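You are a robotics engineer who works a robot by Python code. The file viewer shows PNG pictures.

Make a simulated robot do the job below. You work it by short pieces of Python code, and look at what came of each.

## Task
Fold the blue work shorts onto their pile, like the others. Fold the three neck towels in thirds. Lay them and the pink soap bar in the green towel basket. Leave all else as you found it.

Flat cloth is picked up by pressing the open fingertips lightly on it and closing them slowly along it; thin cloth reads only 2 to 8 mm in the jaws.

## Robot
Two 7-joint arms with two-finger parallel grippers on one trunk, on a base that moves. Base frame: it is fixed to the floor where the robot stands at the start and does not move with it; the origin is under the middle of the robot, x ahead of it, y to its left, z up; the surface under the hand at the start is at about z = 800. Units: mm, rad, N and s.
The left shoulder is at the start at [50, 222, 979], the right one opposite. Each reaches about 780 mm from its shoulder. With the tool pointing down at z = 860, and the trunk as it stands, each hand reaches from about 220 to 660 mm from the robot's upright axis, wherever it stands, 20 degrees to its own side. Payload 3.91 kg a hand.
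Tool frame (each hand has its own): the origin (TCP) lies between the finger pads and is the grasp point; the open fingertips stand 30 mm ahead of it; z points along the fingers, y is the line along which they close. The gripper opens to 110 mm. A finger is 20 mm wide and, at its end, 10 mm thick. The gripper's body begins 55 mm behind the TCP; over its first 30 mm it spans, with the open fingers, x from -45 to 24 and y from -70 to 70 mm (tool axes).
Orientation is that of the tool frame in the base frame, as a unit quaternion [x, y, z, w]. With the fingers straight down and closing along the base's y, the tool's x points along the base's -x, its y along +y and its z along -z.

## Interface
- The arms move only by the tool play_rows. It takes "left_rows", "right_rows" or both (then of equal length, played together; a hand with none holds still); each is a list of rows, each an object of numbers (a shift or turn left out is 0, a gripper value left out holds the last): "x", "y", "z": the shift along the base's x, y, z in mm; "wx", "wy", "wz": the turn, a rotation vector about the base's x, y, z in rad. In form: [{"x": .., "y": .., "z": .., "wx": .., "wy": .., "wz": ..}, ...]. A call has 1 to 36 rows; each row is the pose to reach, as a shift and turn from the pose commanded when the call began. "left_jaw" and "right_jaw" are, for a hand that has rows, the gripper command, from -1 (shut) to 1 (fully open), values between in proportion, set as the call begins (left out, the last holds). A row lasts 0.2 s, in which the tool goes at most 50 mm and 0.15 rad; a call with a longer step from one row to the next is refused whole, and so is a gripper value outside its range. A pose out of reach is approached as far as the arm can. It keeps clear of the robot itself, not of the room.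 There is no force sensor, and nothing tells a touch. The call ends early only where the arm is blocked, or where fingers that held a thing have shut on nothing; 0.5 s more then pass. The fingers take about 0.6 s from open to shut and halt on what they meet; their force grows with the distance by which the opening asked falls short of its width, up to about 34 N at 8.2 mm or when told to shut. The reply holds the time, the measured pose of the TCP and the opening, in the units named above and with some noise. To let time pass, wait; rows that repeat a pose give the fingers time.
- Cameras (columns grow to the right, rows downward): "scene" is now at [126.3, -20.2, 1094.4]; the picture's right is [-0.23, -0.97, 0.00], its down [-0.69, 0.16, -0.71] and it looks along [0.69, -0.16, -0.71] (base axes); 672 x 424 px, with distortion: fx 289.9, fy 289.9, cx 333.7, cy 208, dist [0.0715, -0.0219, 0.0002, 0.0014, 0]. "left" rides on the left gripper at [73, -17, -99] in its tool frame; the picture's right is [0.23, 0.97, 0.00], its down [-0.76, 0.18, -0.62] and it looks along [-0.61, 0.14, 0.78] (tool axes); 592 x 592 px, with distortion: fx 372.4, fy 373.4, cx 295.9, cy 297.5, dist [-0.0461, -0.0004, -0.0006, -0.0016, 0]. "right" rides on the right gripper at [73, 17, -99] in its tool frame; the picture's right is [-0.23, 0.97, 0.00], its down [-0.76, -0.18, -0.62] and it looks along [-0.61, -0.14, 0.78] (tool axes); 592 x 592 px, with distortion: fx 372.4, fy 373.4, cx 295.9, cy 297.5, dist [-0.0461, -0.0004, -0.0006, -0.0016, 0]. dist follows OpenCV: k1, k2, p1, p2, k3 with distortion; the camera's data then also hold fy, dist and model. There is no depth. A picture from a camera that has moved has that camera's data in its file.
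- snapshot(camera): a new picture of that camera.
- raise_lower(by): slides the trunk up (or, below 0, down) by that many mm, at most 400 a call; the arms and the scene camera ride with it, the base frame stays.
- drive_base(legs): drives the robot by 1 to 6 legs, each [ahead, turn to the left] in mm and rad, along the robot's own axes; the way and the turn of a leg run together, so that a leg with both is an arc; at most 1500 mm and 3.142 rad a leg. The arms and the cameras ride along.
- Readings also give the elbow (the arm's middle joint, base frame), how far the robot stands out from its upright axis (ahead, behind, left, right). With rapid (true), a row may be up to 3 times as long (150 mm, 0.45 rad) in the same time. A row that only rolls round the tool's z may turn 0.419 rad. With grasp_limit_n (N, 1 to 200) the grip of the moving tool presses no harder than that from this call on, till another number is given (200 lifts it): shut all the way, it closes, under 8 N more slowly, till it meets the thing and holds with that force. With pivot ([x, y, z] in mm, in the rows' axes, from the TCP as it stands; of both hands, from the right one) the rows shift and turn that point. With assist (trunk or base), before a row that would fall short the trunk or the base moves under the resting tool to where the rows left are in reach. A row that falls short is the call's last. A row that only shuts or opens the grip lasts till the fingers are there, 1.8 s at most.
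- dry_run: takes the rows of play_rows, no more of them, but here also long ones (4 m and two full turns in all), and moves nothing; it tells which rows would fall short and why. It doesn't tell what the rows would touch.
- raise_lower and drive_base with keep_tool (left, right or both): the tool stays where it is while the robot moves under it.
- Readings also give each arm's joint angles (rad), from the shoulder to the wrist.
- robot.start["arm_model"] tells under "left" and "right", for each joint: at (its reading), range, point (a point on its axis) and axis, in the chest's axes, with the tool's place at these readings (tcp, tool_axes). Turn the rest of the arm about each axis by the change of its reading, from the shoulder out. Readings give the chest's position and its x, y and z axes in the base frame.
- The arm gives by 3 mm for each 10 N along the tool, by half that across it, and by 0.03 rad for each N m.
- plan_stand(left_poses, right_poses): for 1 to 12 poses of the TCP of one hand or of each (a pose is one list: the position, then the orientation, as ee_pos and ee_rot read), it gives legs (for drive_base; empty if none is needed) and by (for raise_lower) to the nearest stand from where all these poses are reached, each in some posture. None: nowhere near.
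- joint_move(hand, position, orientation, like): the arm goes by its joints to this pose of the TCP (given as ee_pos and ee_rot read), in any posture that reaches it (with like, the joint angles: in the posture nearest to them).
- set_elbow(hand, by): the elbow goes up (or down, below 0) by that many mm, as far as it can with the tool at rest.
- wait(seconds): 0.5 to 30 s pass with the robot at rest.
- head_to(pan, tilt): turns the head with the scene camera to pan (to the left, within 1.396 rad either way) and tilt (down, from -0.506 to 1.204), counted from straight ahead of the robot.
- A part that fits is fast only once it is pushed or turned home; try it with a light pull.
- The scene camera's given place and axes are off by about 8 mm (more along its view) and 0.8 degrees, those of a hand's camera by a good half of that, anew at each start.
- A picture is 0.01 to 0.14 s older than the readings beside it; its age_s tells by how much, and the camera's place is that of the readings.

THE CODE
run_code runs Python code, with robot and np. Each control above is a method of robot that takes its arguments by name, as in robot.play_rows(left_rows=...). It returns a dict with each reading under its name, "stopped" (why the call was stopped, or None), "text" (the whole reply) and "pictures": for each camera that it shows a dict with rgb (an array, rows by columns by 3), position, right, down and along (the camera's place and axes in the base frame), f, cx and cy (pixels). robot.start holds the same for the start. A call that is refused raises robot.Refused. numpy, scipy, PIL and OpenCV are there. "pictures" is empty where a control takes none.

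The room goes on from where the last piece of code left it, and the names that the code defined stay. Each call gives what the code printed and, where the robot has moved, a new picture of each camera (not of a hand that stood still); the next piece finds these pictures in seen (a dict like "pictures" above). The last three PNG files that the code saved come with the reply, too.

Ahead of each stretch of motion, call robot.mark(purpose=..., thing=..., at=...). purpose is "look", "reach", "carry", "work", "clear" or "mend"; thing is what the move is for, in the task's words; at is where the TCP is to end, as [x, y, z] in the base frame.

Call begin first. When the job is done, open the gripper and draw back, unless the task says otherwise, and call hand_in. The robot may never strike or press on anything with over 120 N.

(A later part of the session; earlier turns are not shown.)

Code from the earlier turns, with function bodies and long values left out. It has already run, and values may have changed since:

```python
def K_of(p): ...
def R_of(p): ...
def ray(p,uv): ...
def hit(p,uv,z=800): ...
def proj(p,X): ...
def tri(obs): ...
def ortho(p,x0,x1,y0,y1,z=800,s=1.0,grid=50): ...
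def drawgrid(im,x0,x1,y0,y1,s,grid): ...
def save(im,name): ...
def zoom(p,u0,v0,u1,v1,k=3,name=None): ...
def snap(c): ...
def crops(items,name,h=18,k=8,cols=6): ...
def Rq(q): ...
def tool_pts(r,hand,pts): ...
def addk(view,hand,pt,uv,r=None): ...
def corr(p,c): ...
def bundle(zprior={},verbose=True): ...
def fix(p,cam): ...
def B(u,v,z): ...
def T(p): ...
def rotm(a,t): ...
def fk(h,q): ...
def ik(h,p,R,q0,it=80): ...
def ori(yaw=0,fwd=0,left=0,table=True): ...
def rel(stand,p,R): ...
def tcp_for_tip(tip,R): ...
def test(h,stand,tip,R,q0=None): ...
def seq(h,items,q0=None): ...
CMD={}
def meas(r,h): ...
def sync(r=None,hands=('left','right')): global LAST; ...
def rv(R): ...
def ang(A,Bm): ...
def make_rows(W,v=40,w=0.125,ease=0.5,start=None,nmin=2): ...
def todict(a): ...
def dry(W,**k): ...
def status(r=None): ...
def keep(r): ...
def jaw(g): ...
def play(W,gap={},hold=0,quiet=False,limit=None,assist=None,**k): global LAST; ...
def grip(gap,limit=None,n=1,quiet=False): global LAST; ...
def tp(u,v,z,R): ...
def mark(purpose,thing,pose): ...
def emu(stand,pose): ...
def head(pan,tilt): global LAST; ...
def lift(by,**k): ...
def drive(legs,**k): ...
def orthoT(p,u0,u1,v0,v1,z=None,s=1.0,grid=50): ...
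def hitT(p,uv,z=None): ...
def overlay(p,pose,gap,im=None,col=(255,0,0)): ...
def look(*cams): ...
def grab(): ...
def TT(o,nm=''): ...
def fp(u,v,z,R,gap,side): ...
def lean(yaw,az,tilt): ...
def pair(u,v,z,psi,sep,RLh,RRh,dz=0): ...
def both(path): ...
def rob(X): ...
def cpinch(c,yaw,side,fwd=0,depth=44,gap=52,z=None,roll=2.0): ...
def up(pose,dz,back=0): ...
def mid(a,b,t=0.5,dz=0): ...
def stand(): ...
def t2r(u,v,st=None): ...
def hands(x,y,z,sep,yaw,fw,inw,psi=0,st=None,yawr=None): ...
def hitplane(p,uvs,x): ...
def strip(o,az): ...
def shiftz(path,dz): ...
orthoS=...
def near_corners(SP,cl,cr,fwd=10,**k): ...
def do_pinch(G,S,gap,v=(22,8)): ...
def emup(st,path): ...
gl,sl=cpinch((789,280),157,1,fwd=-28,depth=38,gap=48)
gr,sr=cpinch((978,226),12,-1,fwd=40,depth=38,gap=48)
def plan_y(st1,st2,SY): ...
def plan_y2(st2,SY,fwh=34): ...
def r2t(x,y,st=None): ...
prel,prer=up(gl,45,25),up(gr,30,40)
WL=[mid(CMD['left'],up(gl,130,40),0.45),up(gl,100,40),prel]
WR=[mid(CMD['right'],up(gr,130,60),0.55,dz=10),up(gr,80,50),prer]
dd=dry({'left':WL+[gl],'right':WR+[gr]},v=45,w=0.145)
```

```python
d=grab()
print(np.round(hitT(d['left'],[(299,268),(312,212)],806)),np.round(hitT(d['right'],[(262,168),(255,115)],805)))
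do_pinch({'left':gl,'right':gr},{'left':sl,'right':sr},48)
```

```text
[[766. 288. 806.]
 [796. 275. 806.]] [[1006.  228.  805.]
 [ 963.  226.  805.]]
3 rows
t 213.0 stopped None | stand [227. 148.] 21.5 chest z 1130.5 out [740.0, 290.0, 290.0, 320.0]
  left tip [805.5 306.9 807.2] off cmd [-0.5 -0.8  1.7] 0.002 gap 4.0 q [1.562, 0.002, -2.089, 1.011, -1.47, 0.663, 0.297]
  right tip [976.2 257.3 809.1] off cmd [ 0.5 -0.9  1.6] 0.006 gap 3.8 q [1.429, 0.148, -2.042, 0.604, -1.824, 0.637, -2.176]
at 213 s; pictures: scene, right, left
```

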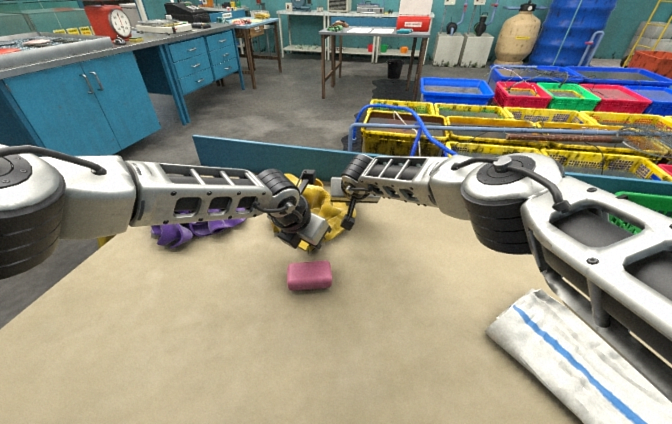

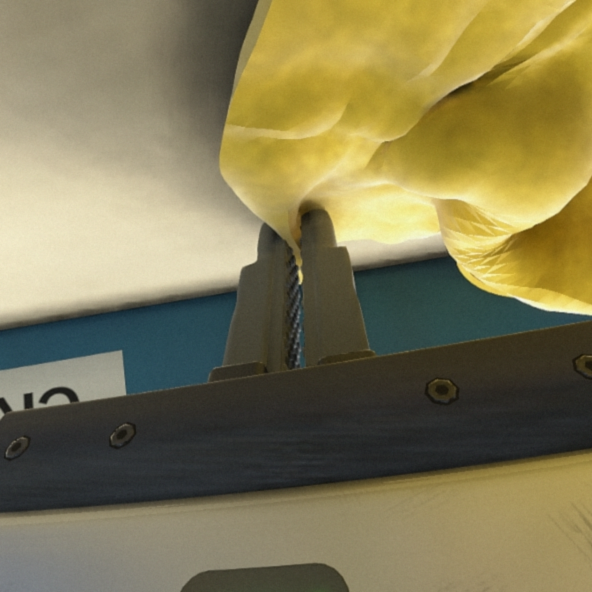

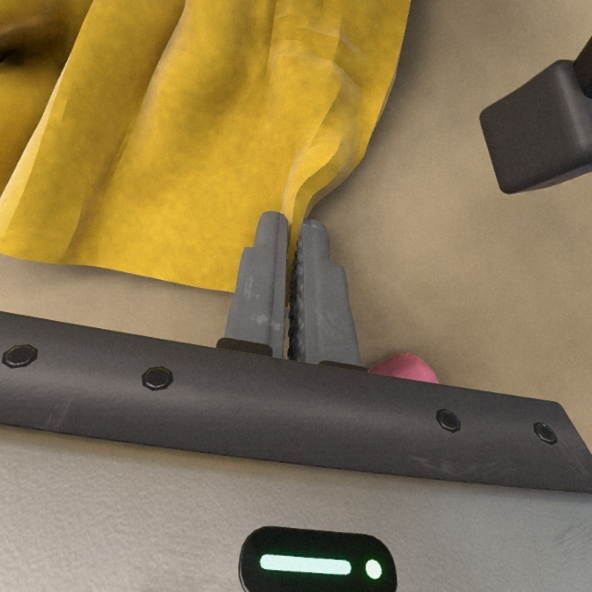

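```python
path=[pair(885,290,880,74,184,lean(153,-20,28),lean(12,14,41)),pair(860,325,1020,75,188,lean(148,-10,28),lean(10,20,42)),pair(800,365,1170,72,190,lean(140,0,30),lean(5,28,42)),pair(700,365,1295,60,190,lean(128,10,32),lean(-8,35,40))]
dd=dry(both(path),v=34); print(dd)
if 'every row' in dd[1]:
    mark('carry','yellow neck towel',path[-1][1])
    play(both(path),v=34)
    s_=look('scene')
```

```text
(18, 'every row is in reach')
18 rows
t 217.0 stopped None | stand [227. 148.] 21.5 chest z 1131.9 out [590.0, 290.0, 410.0, 330.0]
  left tip [ 616.8  412.2 1295.1] off cmd [-1.  -0.4  0.1] 0.004 gap 3.8 q [2.541, 0.494, -1.723, 1.44, -1.152, 1.587, -0.318]
  right tip [ 782.   317.4 1294.8] off cmd [-0.2 -0.1 -0.2] 0.003 gap 3.8 q [2.313, 0.218, -1.648, 1.005, -1.379, 1.44, -1.798]
at 218 s; pictures: scene, right, left
```

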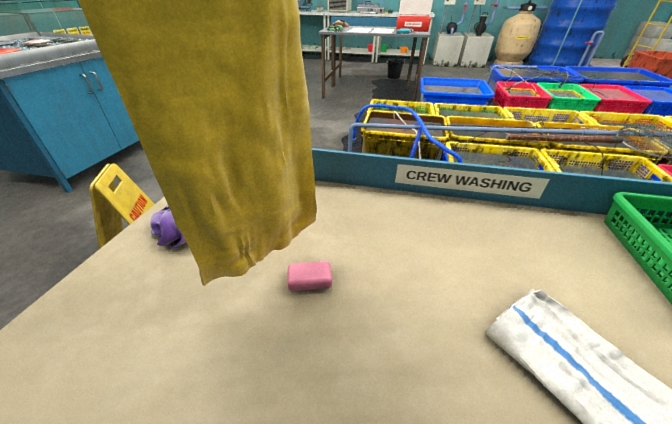

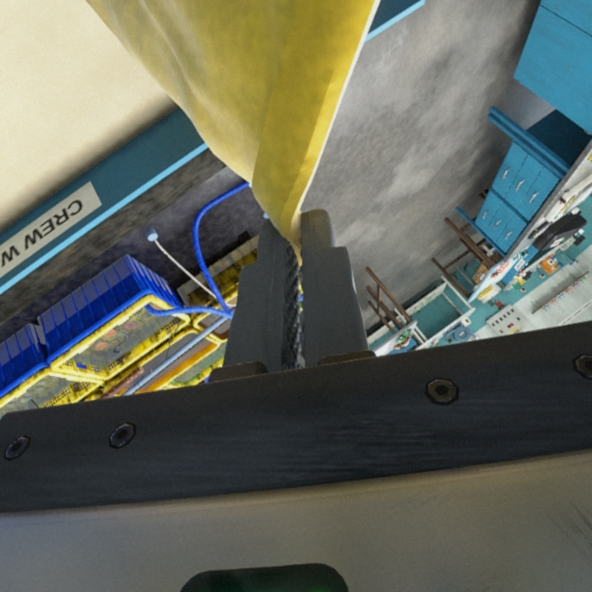

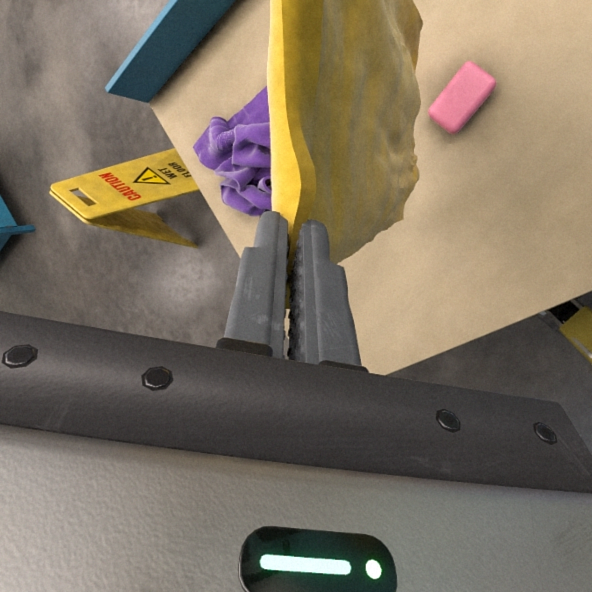

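```python
d=grab(); HY1=d
X=TT([(d['scene'],(203,285)),(d['left'],(338,262))],'left bottom corner?')
drive([[-45,0],[0,0.43]])
lift(104)
s_=head(0.12,0.85)
def hitvert(p,uvs):
    a=CMD['left'][0]+30*CMD['left'][1][:,2]; b=CMD['right'][0]+30*CMD['right'][1][:,2]
    e=(a-b); e[2]=0; e/=np.linalg.norm(e); n=np.array([e[1],-e[0],0]); o=np.asarray(p['position']); c=(a+b)/2
    out=[]
    for r_ in ray(p,uvs):
        X=o+r_*(n@(c-o))/(n@r_); out.append([e@(X-c),X[2]-c[2]])
    return np.round(out)
```

```text
left bottom corner? [620. 518. 836.] [[-32.0, -0.0], [17.8, -26.1]]
drive took 5.6
t 222.6 stopped None | stand [184. 126.] 46.2 chest z 1132.0 out [590.0, 290.0, 410.0, 330.0]
  left tip [ 429.9  533.7 1294.8] off cmd [0. 0. 0.] 0.0 gap 3.8 q [2.539, 0.49, -1.723, 1.435, -1.152, 1.587, -0.319]
  right tip [ 618.9  515.1 1294.9] off cmd [0. 0. 0.] 0.0 gap 3.8 q [2.313, 0.22, -1.648, 1.007, -1.379, 1.442, -1.794]
t 224.8 stopped None | stand [184. 126.] 46.2 chest z 1235.9 out [590.0, 290.0, 410.0, 330.0]
  left tip [ 430.2  534.  1397.5] off cmd [0. 0. 0.] 0.0 gap 3.8 q [2.538, 0.492, -1.723, 1.436, -1.154, 1.587, -0.318]
  right tip [ 619.6  515.4 1397.7] off cmd [0. 0. 0.] 0.0 gap 3.8 q [2.313, 0.222, -1.653, 1.009, -1.377, 1.438, -1.794]
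at 227 s; pictures: scene, right, left
```

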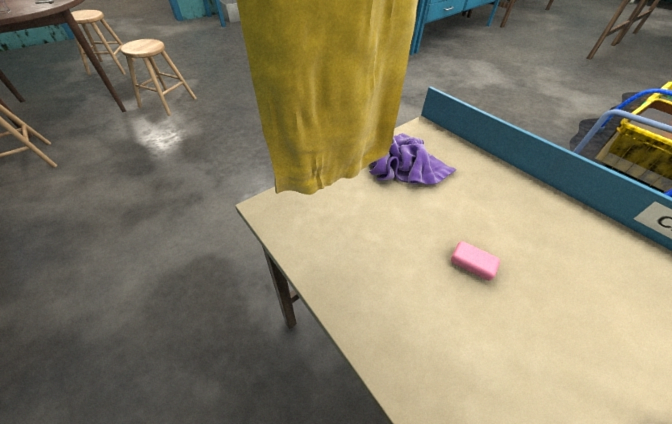

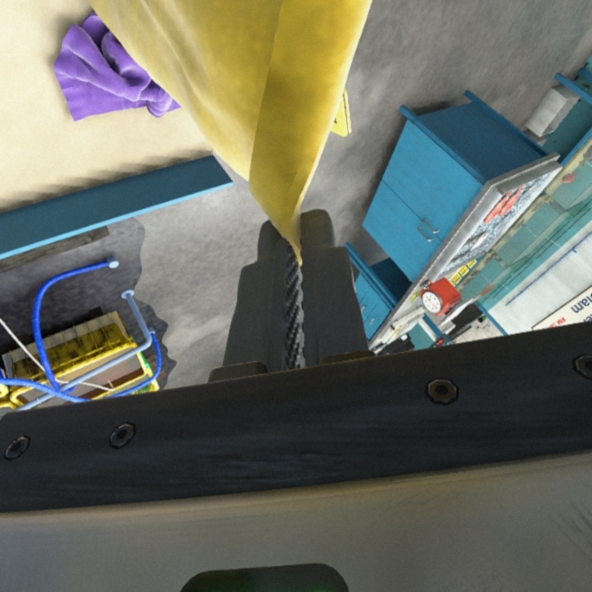

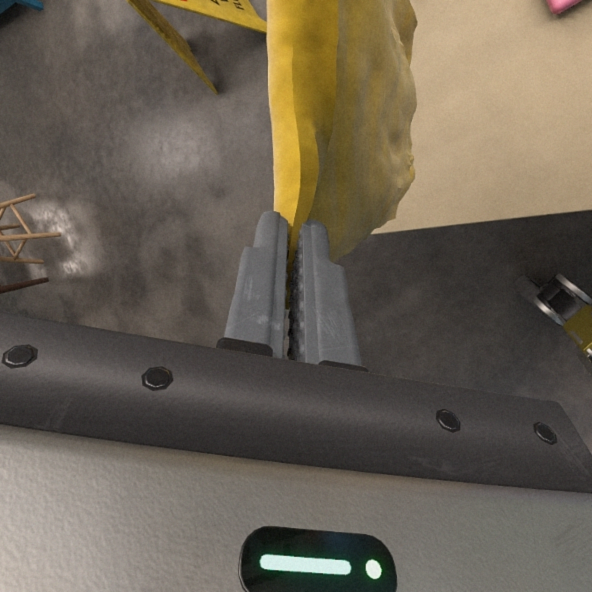

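```python
d=grab()
print(hitvert(d['scene'],[(277,192),(310,193),(355,176),(391,148),(240,5),(417,5)]))
TT([(d['scene'],(310,194)),(d['left'],(395,215))],'bottom bulge')
TT([(d['scene'],(277,192)),(d['left'],(338,262))],'left corner')
SY=strip((512,252),84)
lay=[SY(360,1320,68,36,16,sep=190),SY(405,1238,68,46,14,sep=190),SY(360,1218,68,42,16,sep=190),SY(290,1200,68,34,18,sep=190),SY(180,1105,68,18,20,sep=190)]
f1=[SY(60,990,72,4,22,sep=190),SY(-2,922,82,0,22,sep=190),SY(50,872,102,0,22,sep=190),SY(122,815,124,0,16,sep=190)]
print(dry(both(lay+f1),v=35))
```

```text
[[ 122. -391.]
 [  63. -425.]
 [ -37. -431.]
 [-119. -397.]
 [ 122. -137.]
 [-113. -167.]]
bottom bulge [436. 540. 984.] [[-15.9, -2.1], [11.8, -17.5]]
left corner [390. 621. 967.] [[-26.4, -7.6], [19.7, -26.1]]
(30, 'right hand would fall short: row 4, 5, 6, 7 (row 4: the arm is stretched; short by 12.0 mm and 0.052 rad; another posture of the arm reaches the last pose; with assist the robot looks for a place from which the rows are in reach)')
at 227 s; pictures: scene
```

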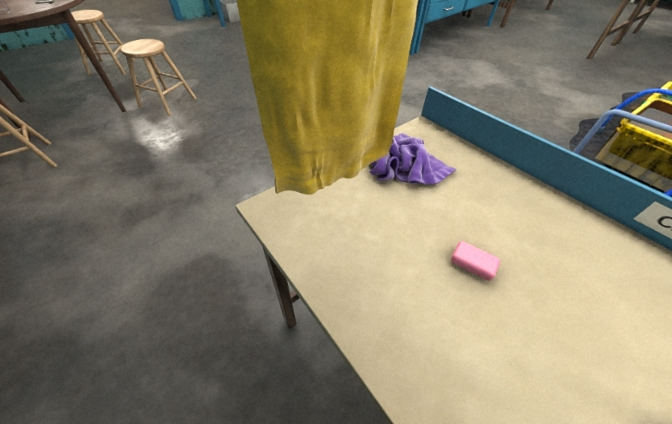

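```python
def PC(SP,s,z,yaw,azl,tl,azr,tr,sep=190,t=0,psi=0):
    c=SP.uv(s,t); hd=SP.az+psi
    return pair(c[0],c[1],z,hd,sep,lean(hd+yaw,azl,tl),lean(hd-yaw,azr,tr))
lay=[PC(SY,355,1320,66,45,35,68,46),PC(SY,398,1228,64,50,36,72,49),PC(SY,355,1208,64,48,34,72,44),PC(SY,285,1190,64,42,30,76,38),PC(SY,180,1098,66,28,25,95,27)]
dd=dry(both(lay+f1),v=35); print(dd)
if 'every row' in dd[1]:
    mark('work','yellow neck towel, lay out flat',lay[-1][1])
    play(both(lay),v=[32,26,16,20,28])
    s_=look('scene')
    save(orthoS(s_,SY,-50,450,-200,200),'a.png')
```

```text
(29, 'every row is in reach')
21 rows
t 231.3 stopped None | stand [184. 126.] 46.2 chest z 1236.8 out [530.0, 290.0, 400.0, 480.0]
  left tip [ 436.2  440.8 1098.9] off cmd [-0.2 -0.1  0.9] 0.005 gap 3.8 q [2.171, 0.459, -1.934, 2.166, -1.607, 1.115, 0.382]
  right tip [ 624.3  420.3 1099.1] off cmd [-1.1 -1.   1. ] 0.01 gap 3.8 q [1.885, 0.777, -1.794, 1.77, -1.41, 1.052, -1.676]
at 232 s; pictures: scene, right, left, a.png
```

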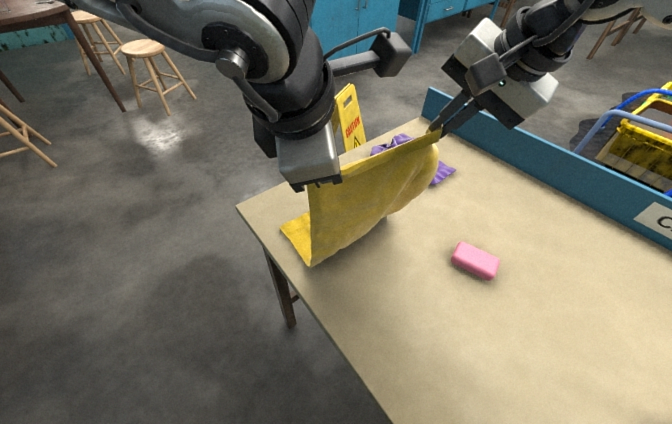

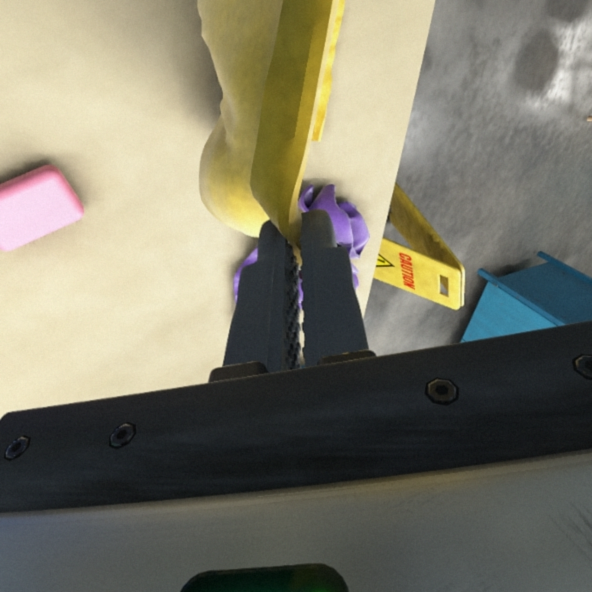

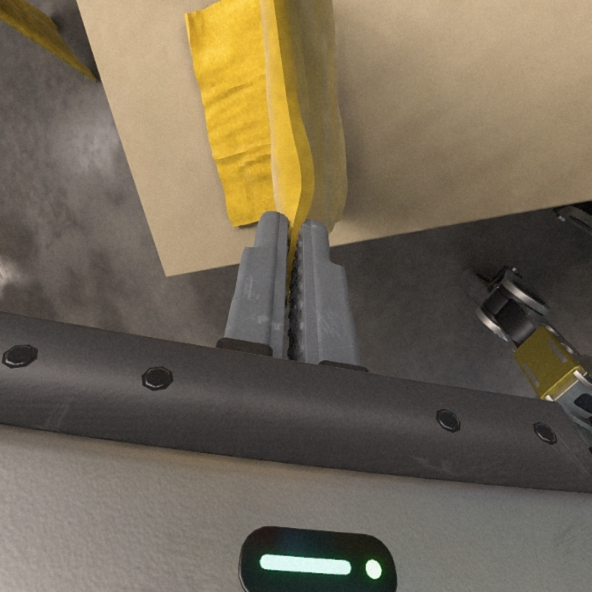

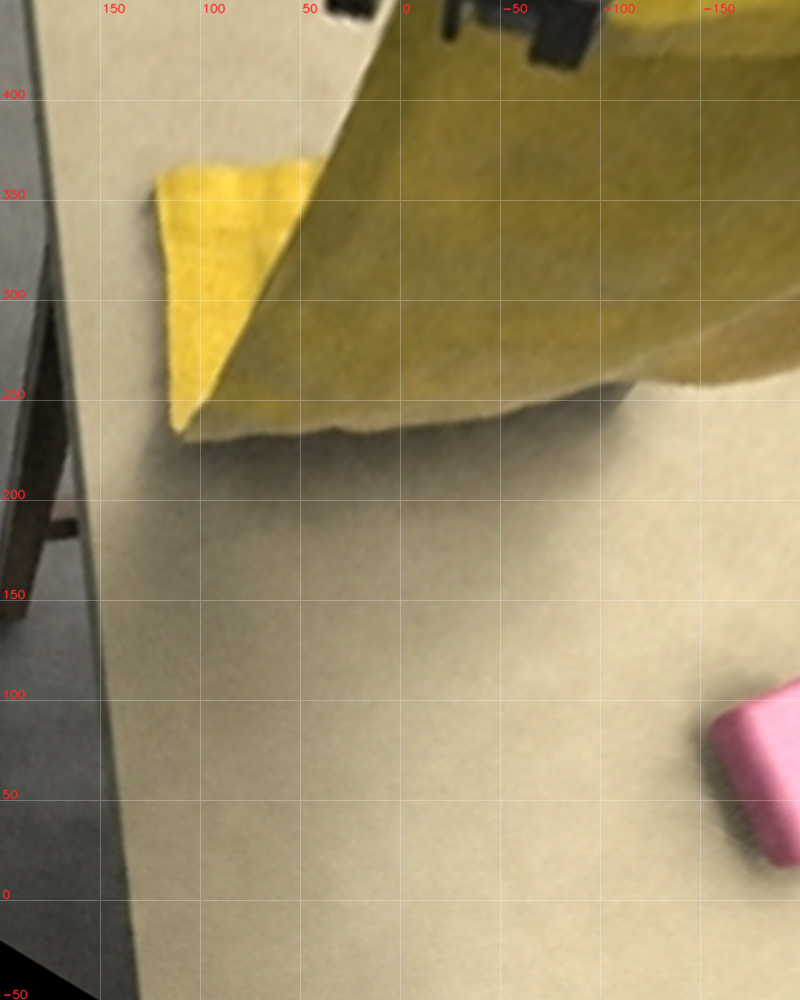

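```python
d=grab()
c1=hitT(d['left'],(232,226),805); c2=hitT(d['left'],(186,13),805); print(c1,c2,SY.st(c1),SY.st(c2),SY.st(hitT(d['scene'],(280,228),805)),SY.st(hitT(d['right'],(321,141),805)))
e_=c1[:2]-c2[:2]; az=np.degrees(np.arctan2(-e_[0],e_[1])); print(az,np.linalg.norm(e_))
SY2=strip((c1[:2]+c2[:2])/2,az)   # s=0 at the free end, negative toward the robot
def far_corners(SP,cl,cr,fl=-14,fr=-24,**k):
    gl,sl=cpinch(SP.uv(*cl),SP.az+132,-1,fwd=fl,**k)
    gr,sr=cpinch(SP.uv(*cr),SP.az-132,1,fwd=fr,**k)
    return {'left':gl,'right':gr},{'left':sl,'right':sr}
f1=[SY2(-250,1010,72,4,22,sep=190),SY2(-312,922,82,0,22,sep=190),SY2(-262,872,102,0,22,sep=190),SY2(-189,815,120,0,16,sep=190)]
for fr in (-24,-32,-40):
    G,S=far_corners(SY2,SY2.st(c1),SY2.st(c2),fr=fr,depth=42,gap=50)
    print(fr,dry(both(f1+[(G['left'],G['right'])]),v=35))
```

```text
[427.1  620.54 805.  ] [667.57 604.6  805.  ] [357.65 122.95] [ 366.93 -117.86] [356.4  121.84] [ 375.42 -120.53]
86.20669700130122 240.99549823577902
-24 (20, 'right hand would fall short: row 16, 17, 18, 19, 20 (row 16: joint 4 at its end (1 is at the shoulder); short by 13.0 mm and 0.017 rad; no clear posture reaches the last pose from here; it does with the base 100.0 mm ahead and 0.0 to the left and the trunk moved by -150.0; with assist the robot looks for a place from which the rows are in reach)')
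-32 (20, 'right hand would fall short: row 16, 17, 18, 19, 20 (row 16: the arm is stretched; short by 13.0 mm and 0.017 rad; no clear posture reaches the last pose from here; it does with the base 100.0 mm ahead and 0.0 to the left and the trunk moved by -150.0; with assist the robot looks for a place from which the rows are in reach)')
-40 (21, 'right hand would fall short: row 17, 18, 19, 20, 21 (row 17: the arm is stretched; short by 32.0 mm and 0.087 rad; no clear posture reaches the last pose from here; it does with the base 100.0 mm ahead and 0.0 to the left and the trunk moved by -150.0; with assist the robot looks for a place from which the rows are in reach)')
at 232 s; pictures: scene
```

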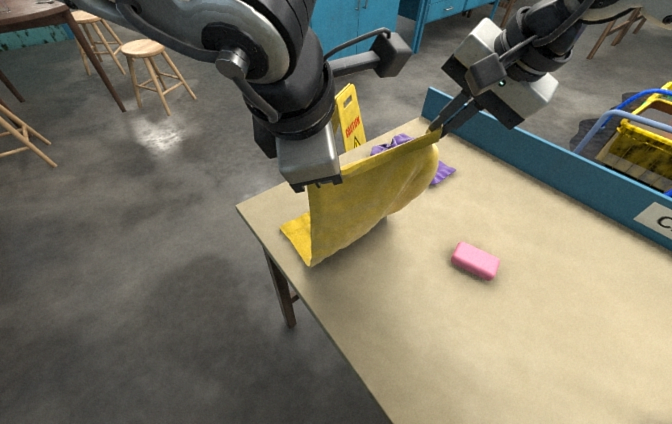

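```python
def far_corners(SP,cl,cr,fl=-14,fr=-24,yl=132,yr=132,**k):
    gl,sl=cpinch(SP.uv(*cl),SP.az+yl,-1,fwd=fl,**k)
    gr,sr=cpinch(SP.uv(*cr),SP.az-yr,1,fwd=fr,**k)
    return {'left':gl,'right':gr},{'left':sl,'right':sr}
for sh in (0,-25):
  SY3=strip(SY2.uv(sh,0),SY2.az)
  f1=[SY3(-312,922,82,0,22,sep=190),SY3(-262,872,102,0,22,sep=190),SY3(-189,815,120,0,16,sep=190)]
  f2=[SY3(-68,880,112,14,22),SY3(-150,913,90,4,22),SY3(-270,821,52,0,14),SY3(-315,828,52,0,14,sep=226)]
  for fr,yr in ((-20,140),(-22,148)):
    G,S=far_corners(SY3,(0,121),(0,-121),fr=fr,yr=yr,depth=42,gap=50)
    print(sh,fr,yr,dry(both(shiftz(f1+[(G['left'],G['right'])]+f2,105)),v=35))
```

```text
0 -20 140 (33, 'right hand would fall short: row 16, 17, 18, 19, 20 (row 16: the arm is stretched; short by 35.0 mm and 0.07 rad; another posture of the arm reaches the last pose; with assist the robot looks for a place from which the rows are in reach)')
0 -22 148 (34, 'right hand would fall short: row 16, 17, 18, 19, 20 (row 16: the arm is stretched; short by 26.0 mm and 0.087 rad; another posture of the arm reaches the last pose; with assist the robot looks for a place from which the rows are in reach)')
-25 -20 140 (33, 'right hand would fall short: row 17, 18 (row 17: the arm is stretched; short by 30.0 mm and 0.07 rad; another posture of the arm reaches the last pose; with assist the robot looks for a place from which the rows are in reach)')
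-25 -22 148 (34, 'right hand would fall short: row 17, 18 (row 17: the arm is stretched; short by 15.0 mm and 0.052 rad; another posture of the arm reaches the last pose; with assist the robot looks for a place from which the rows are in reach)')
at 232 s; pictures: scene
```

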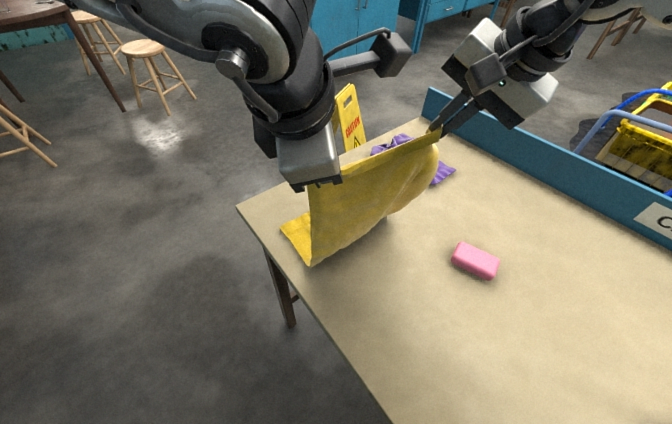

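```python
def yf1(SP): return [PC(SP,-250,1010,72,10,24,95,16),PC(SP,-312,922,82,0,26,130,10),PC(SP,-262,872,102,0,26,110,12),PC(SP,-189,815,120,0,20,100,12)]
def yf2(SP): return [PC(SP,-68,880,116,15,26,82,24,sep=196),PC(SP,-150,913,90,0,28,85,16,sep=196),PC(SP,-215,876,70,0,24,120,10,sep=196),PC(SP,-270,821,52,0,14,150,10,sep=196)]
for dz in (0,105):
  for fr,yr in ((-22,148),(-26,156)):
    G,S=far_corners(SY2,(0,121),(0,-121),fr=fr,yr=yr,depth=42,gap=50)
    print(dz,fr,yr,dry(both(shiftz(yf1(SY2)+[(G['left'],G['right'])]+yf2(SY2),dz)),v=35))
```

```text
0 -22 148 (34, 'right hand would fall short: row 16, 17, 18, 19, 20 (row 16: the arm is stretched; short by 9.0 mm and 0.017 rad; another posture of the arm reaches the last pose; with assist the robot looks for a place from which the rows are in reach)')
0 -26 156 (35, 'right hand would fall short: row 17, 18, 19, 20 (row 17: the arm is stretched; short by 33.0 mm and 0.122 rad; another posture of the arm reaches the last pose; with assist the robot looks for a place from which the rows are in reach)')
105 -22 148 (33, 'right hand would fall short: row 16, 17, 18 (row 16: the arm is stretched; short by 12.0 mm and 0.035 rad; another posture of the arm reaches the last pose; with assist the robot looks for a place from which the rows are in reach)')
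105 -26 156 (34, 'right hand would fall short: row 17 (row 17: the arm is stretched; short by 25.0 mm and 0.087 rad; another posture of the arm reaches the last pose; with assist the robot looks for a place from which the rows are in reach)')
at 232 s; pictures: scene
```

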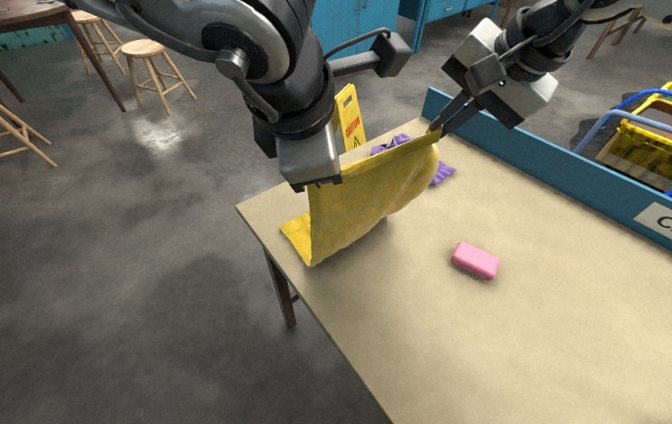

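```python
for sh,dz in ((-50,105),(-35,105),(-50,60)):
  SY3=strip(SY2.uv(sh,0),SY2.az)
  for fr,yr in ((-22,148),(-26,165)):
    G,S=far_corners(SY3,(0,121),(0,-121),fr=fr,yr=yr,depth=42,gap=50)
    print(sh,dz,fr,yr,dry(both(shiftz(yf1(SY3)+[(G['left'],G['right'])]+yf2(SY3)+[SY3(-315,828,52,0,10,sep=226)],dz)),v=38)[1][:150])
```

```text
-50 105 -22 148 every row is in reach
-50 105 -26 165 every row is in reach
-35 105 -22 148 every row is in reach
-35 105 -26 165 every row is in reach
-50 60 -22 148 every row is in reach
-50 60 -26 165 every row is in reach
at 232 s; pictures: scene
```

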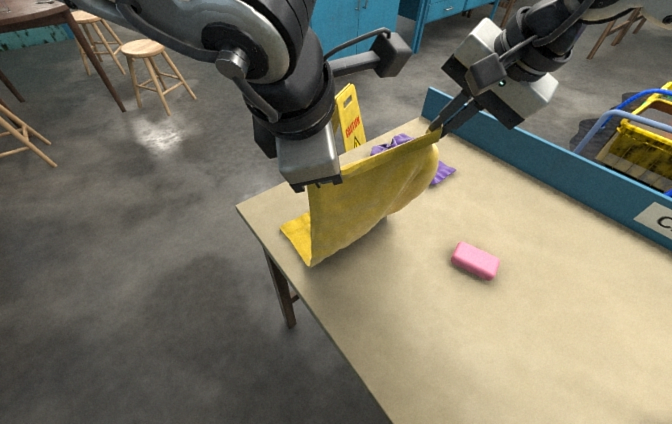

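```python
pth=[PC(SY2,-258,1092,70,12,22,95,18,t=5)]
dd=dry(both(pth),v=22); print(dd)
if 'every row' in dd[1]:
    play(both(pth),v=22)
    lift(-105)
    s_,a,b=look('scene','left','right')
    save(np.hstack([orthoS(p_,SY2,-400,60,-170,170,z=805,k=1.5) for p_ in (s_,a,b)]),'a.png')
```

```text
(5, 'every row is in reach')
5 rows
t 233.8 stopped None | stand [184. 126.] 46.2 chest z 1235.5 out [490.0, 290.0, 370.0, 510.0]
  left tip [ 430.1  360.9 1093.3] off cmd [-0.3 -0.8  1.3] 0.003 gap 3.8 q [2.162, 0.333, -1.843, 2.217, -1.531, 1.073, 0.672]
  right tip [ 619.3  348.7 1093.3] off cmd [-0.8 -0.5  1.3] 0.003 gap 3.8 q [1.981, 0.89, -1.854, 1.915, -1.361, 1.213, -1.63]
t 235.9 stopped None | stand [184. 126.] 46.2 chest z 1130.4 out [490.0, 290.0, 370.0, 510.0]
  left tip [430.4 361.7 988.8] off cmd [0. 0. 0.] 0.0 gap 3.8 q [2.166, 0.335, -1.845, 2.215, -1.529, 1.07, 0.668]
  right tip [619.4 348.9 988.9] off cmd [0. 0. 0.] 0.0 gap 3.8 q [1.983, 0.888, -1.855, 1.915, -1.36, 1.211, -1.63]
at 237 s; pictures: scene, right, left, a.png
```

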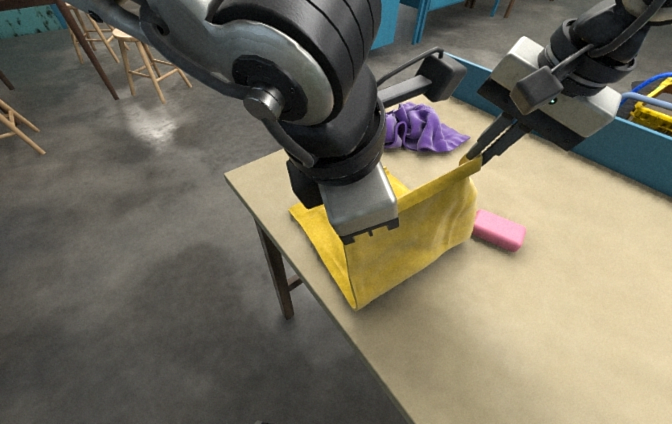

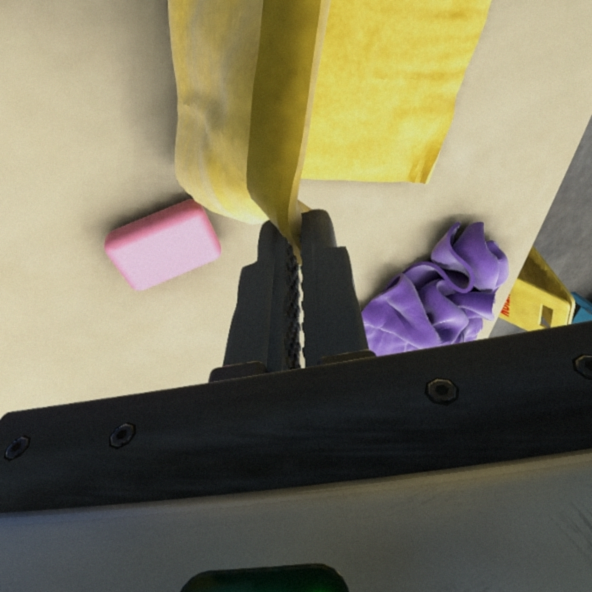

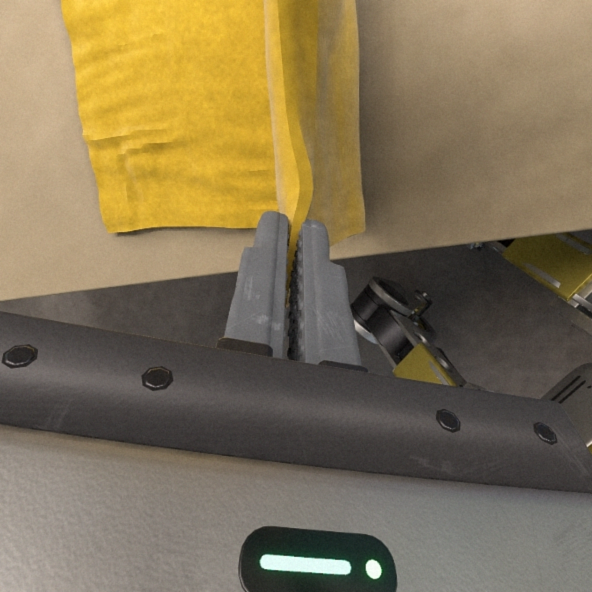

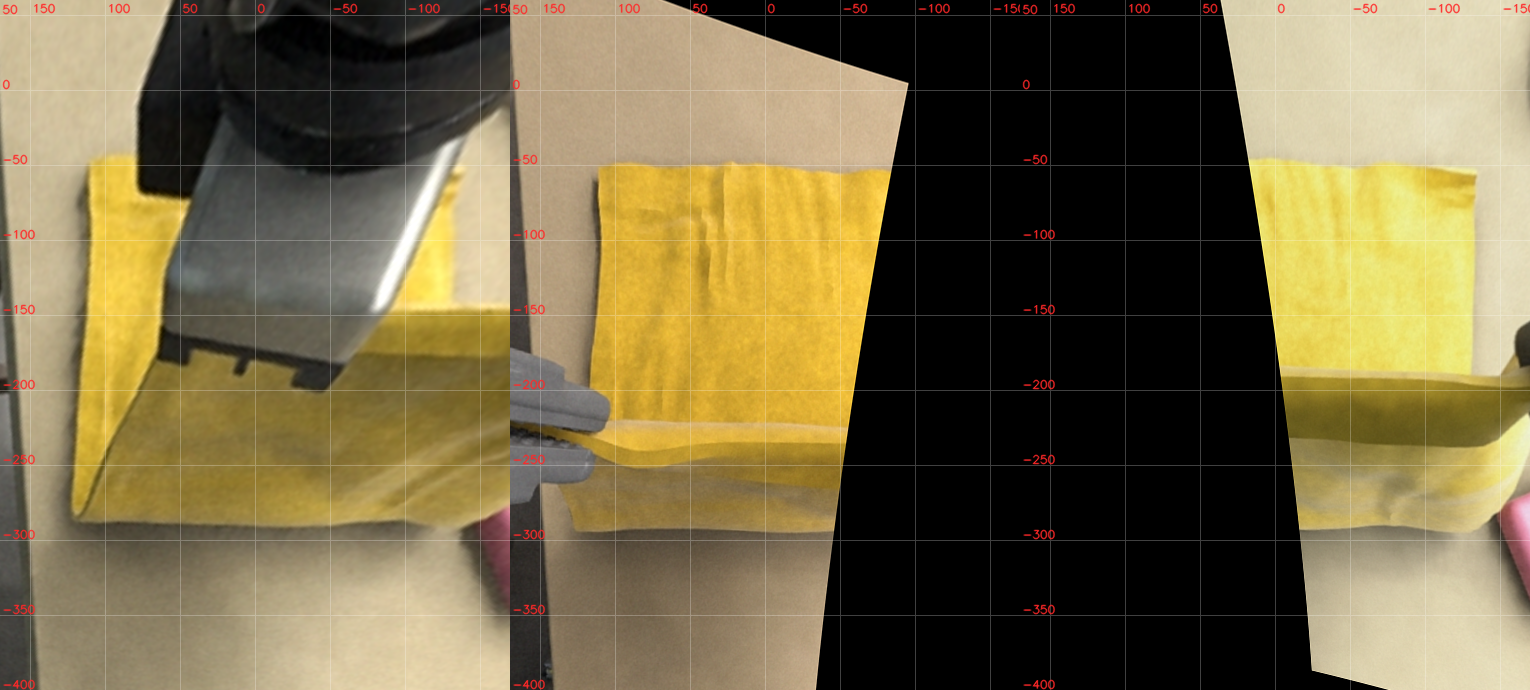

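```python
d=grab()
SY3=strip(SY2.uv(-51,-11),SY2.az-2.3)
f1=[PC(SY3,-308,920,82,0,26,130,10),PC(SY3,-260,870,98,0,26,110,12),PC(SY3,-186,815,112,0,22,100,12)]
dd=dry(both(f1),v=26); print(dd)
if 'every row' in dd[1]:
    mark('work','yellow neck towel, first fold',f1[-1][1])
    play(both(f1),v=26,w=0.14)
    s_,a,b=look('scene','left','right')
    save(np.hstack([orthoS(p_,SY3,-380,40,-170,170,z=808,k=1.5) for p_ in (s_,a,b)]),'a.png')
```

```text
(13, 'every row is in reach')
13 rows
t 239.7 stopped None | stand [184. 126.] 46.2 chest z 1130.8 out [530.0, 290.0, 360.0, 480.0]
  left tip [440.5 385.  814.7] off cmd [-0.3 -1.1 -0.3] 0.001 gap 3.8 q [1.761, 0.295, -2.176, 2.105, -2.133, 0.836, 1.529]
  right tip [629.2 365.9 815.6] off cmd [-0.4 -0.   0.6] 0.005 gap 3.8 q [1.66, 0.71, -2.026, 1.71, -1.567, 0.956, -0.855]
at 240 s; pictures: scene, right, left, a.png
```

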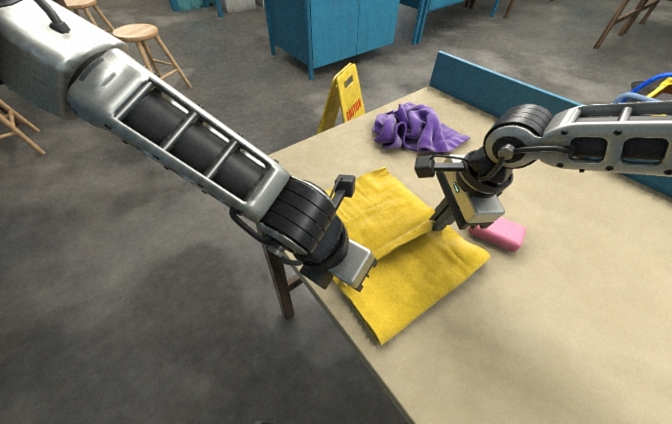

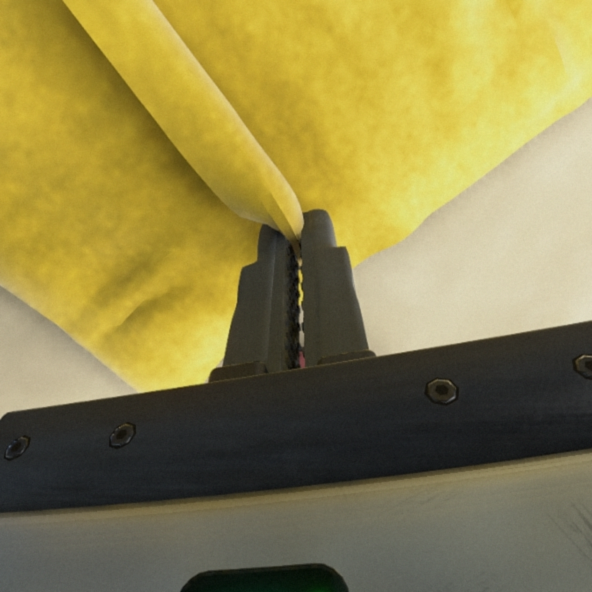

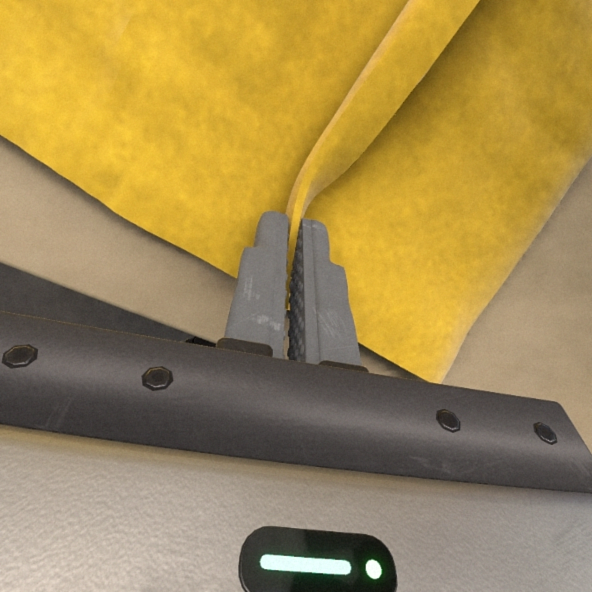

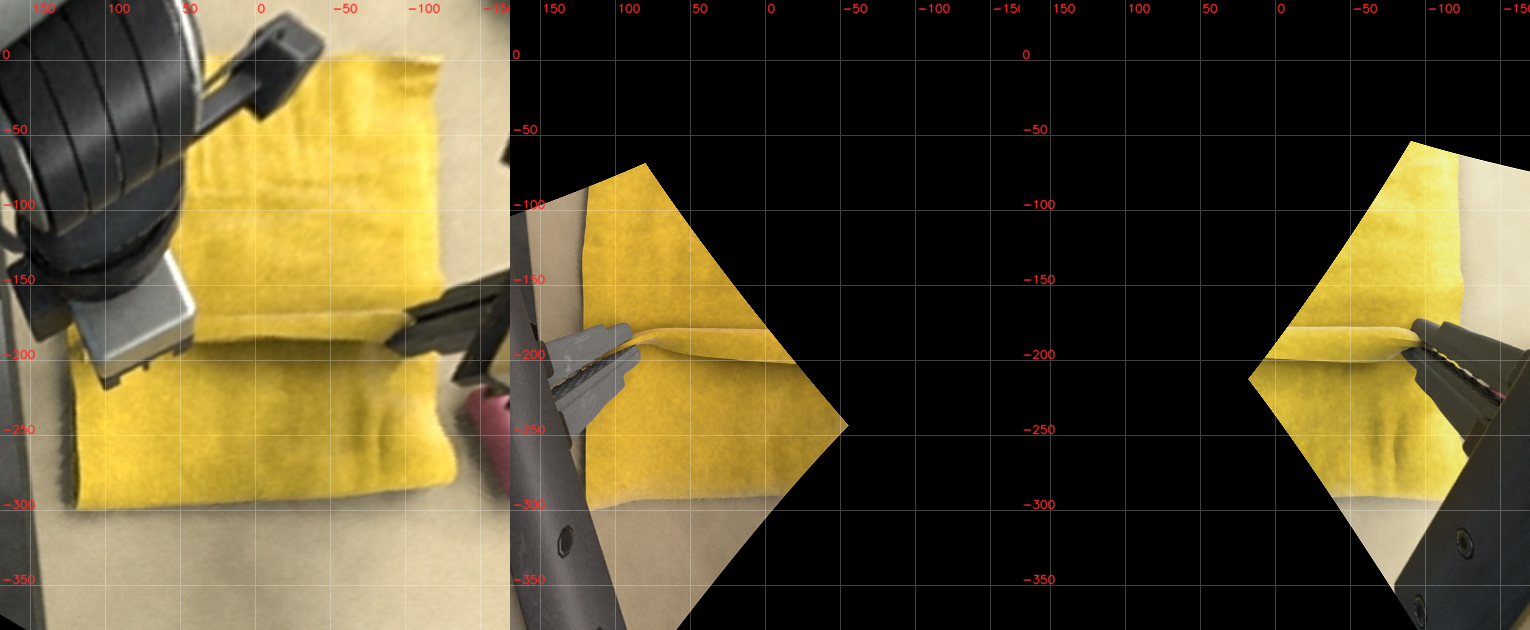

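```python
import inspect
status()
```

```text
t 239.7 stopped None | stand [184. 126.] 46.2 chest z 1130.8 out [530.0, 290.0, 360.0, 480.0]
  left tip [440.5 385.  814.7] off cmd [-0.3 -1.1 -0.3] 0.001 gap 3.8 q [1.761, 0.295, -2.176, 2.105, -2.133, 0.836, 1.529]
  right tip [629.2 365.9 815.6] off cmd [-0.4 -0.   0.6] 0.005 gap 3.8 q [1.66, 0.71, -2.026, 1.71, -1.567, 0.956, -0.855]
at 240 s; pictures: none, as the robot has not moved
```

```python
S,L,Rr=look('scene','left','right')
save(S['rgb'],'a.png')
save(np.hstack([L['rgb'],Rr['rgb']]),'b.png')
save(orthoS(S,SY3,-420,80,-250,250,z=806,k=2.0),'c.png')
```

```text
at 240 s; pictures: a.png, b.png, c.png
```

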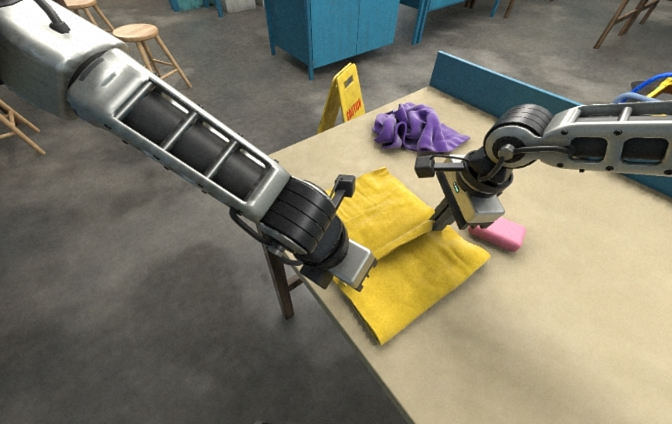

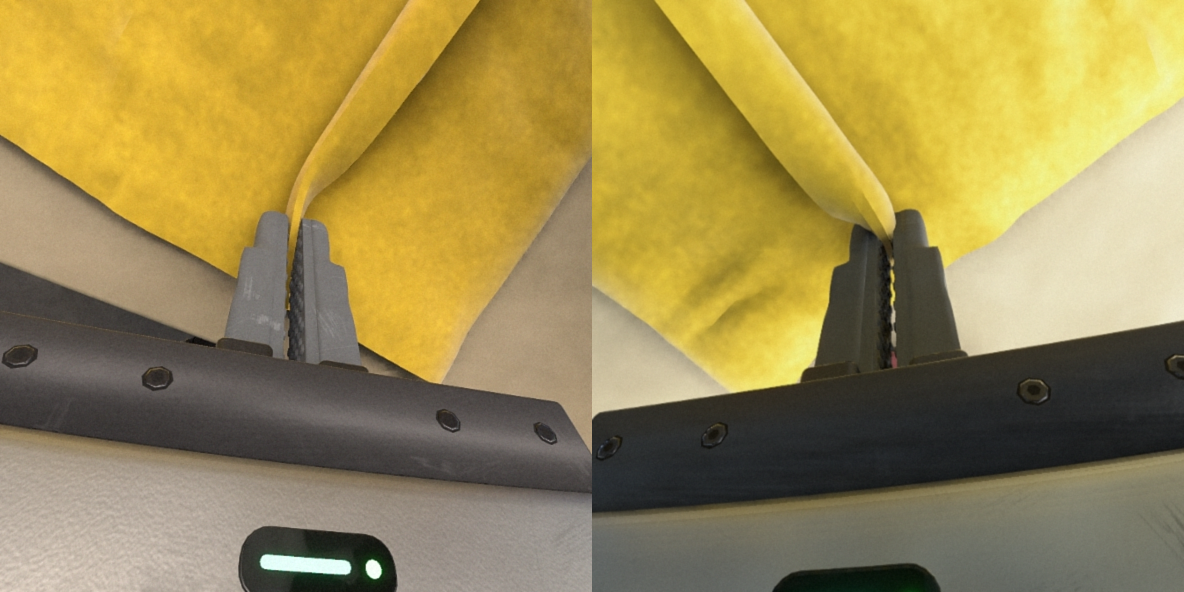

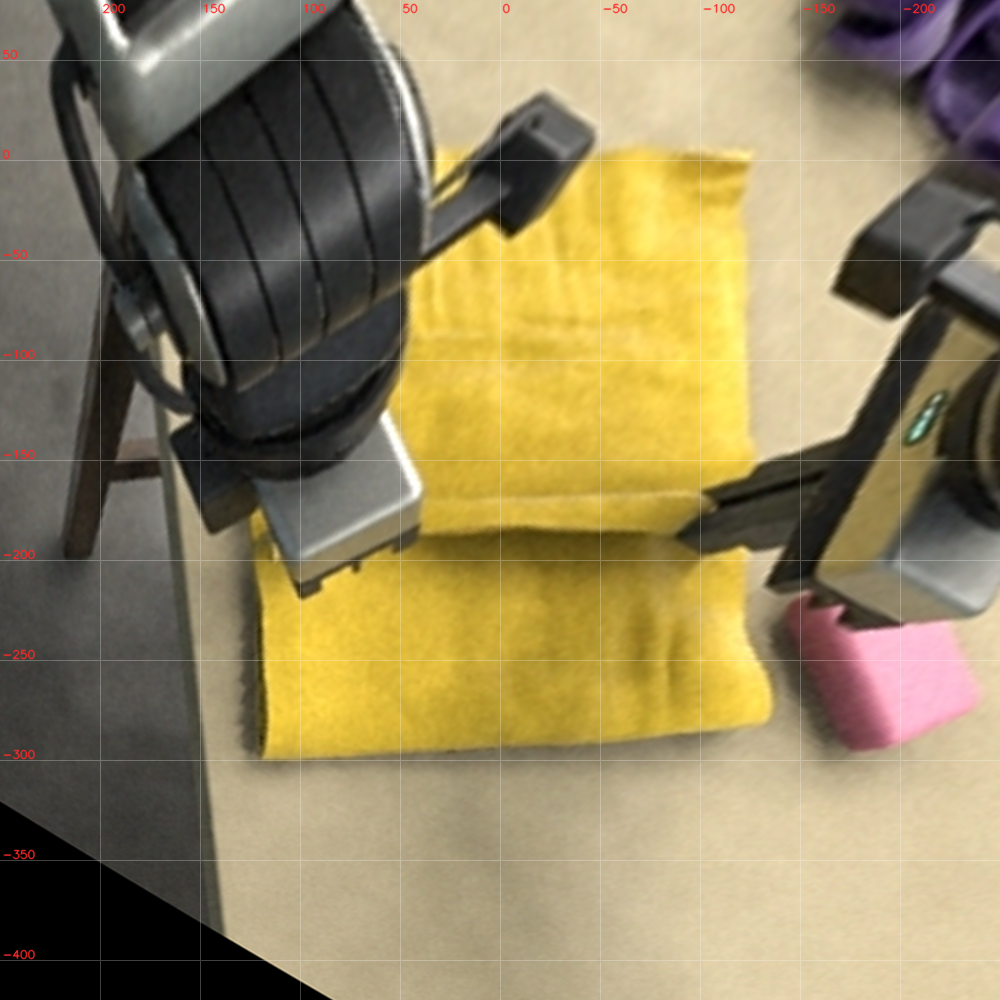

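```python
G,Sh=far_corners(SY3,(0,121),(0,-122),fr=-22,yr=148,depth=42,gap=50)
sw=[PC(SY3,-176,818,114,0,21,100,12,sep=196),PC(SY3,-140,821,118,0,20,100,12,sep=204)]
print(dry(both(sw),v=14))
hov={h:up(G[h],48) for h in G}
W={'left':[sw[0][0],sw[1][0],mid(sw[1][0],hov['left'],0.4,25),hov['left']],'right':[sw[0][1],sw[1][1],mid(sw[1][1],hov['right'],0.4,25),hov['right']]}
print(dry(W,v=[14,16,35,35]))
for h in G: print(h,T(G[h][0]),T(G[h][1][:,2]))
```

```text
(5, 'every row is in reach')
(10, 'every row is in reach')
left [441.95 559.39 831.66] [ 0.22  0.11 -0.97]
right [664.63 535.39 831.74] [-0.19  0.32 -0.93]
at 240 s; pictures: scene
```

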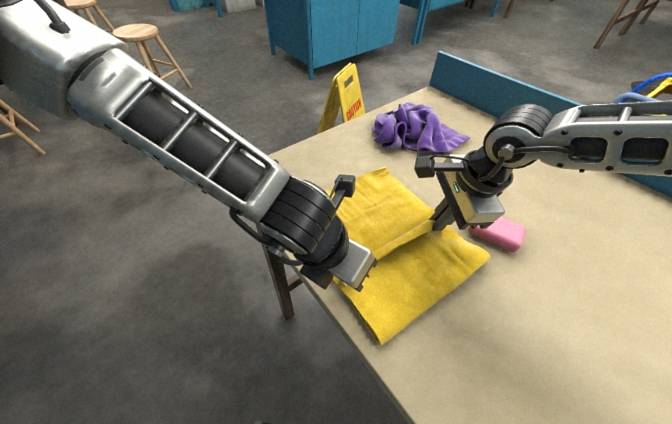

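```python
mark('clear','yellow neck towel',sw[1][0])
grip({'left':24,'right':24},quiet=True)
play(both(sw),v=14,quiet=True,ease=0)
mark('reach','yellow neck towel',G['left'])
play({h:W[h][2:] for h in W},v=35,gap={'left':50,'right':50})
S,L,Rr=look('scene','left','right')
save(np.hstack([overlay(L,G['left'],50),overlay(Rr,G['right'],50)]),'b.png')
save(orthoS(S,SY3,-420,80,-250,250,z=806,k=2.0),'c.png')
```

```text
7 rows
t 243.6 stopped None | stand [184. 126.] 46.2 chest z 1130.4 out [680.0, 290.0, 420.0, 310.0]
  left tip [447.9 562.8 850.2] off cmd [-0.6  0.  -0.4] 0.004 gap 49.9 q [1.888, 0.476, -2.222, 1.738, -1.571, 0.878, 1.054]
  right tip [657.8 545.1 851.2] off cmd [-1.   0.2 -0.7] 0.008 gap 49.8 q [1.494, 0.15, -1.758, 0.641, -1.148, 1.147, -0.826]
at 244 s; pictures: scene, right, left, b.png, c.png
```

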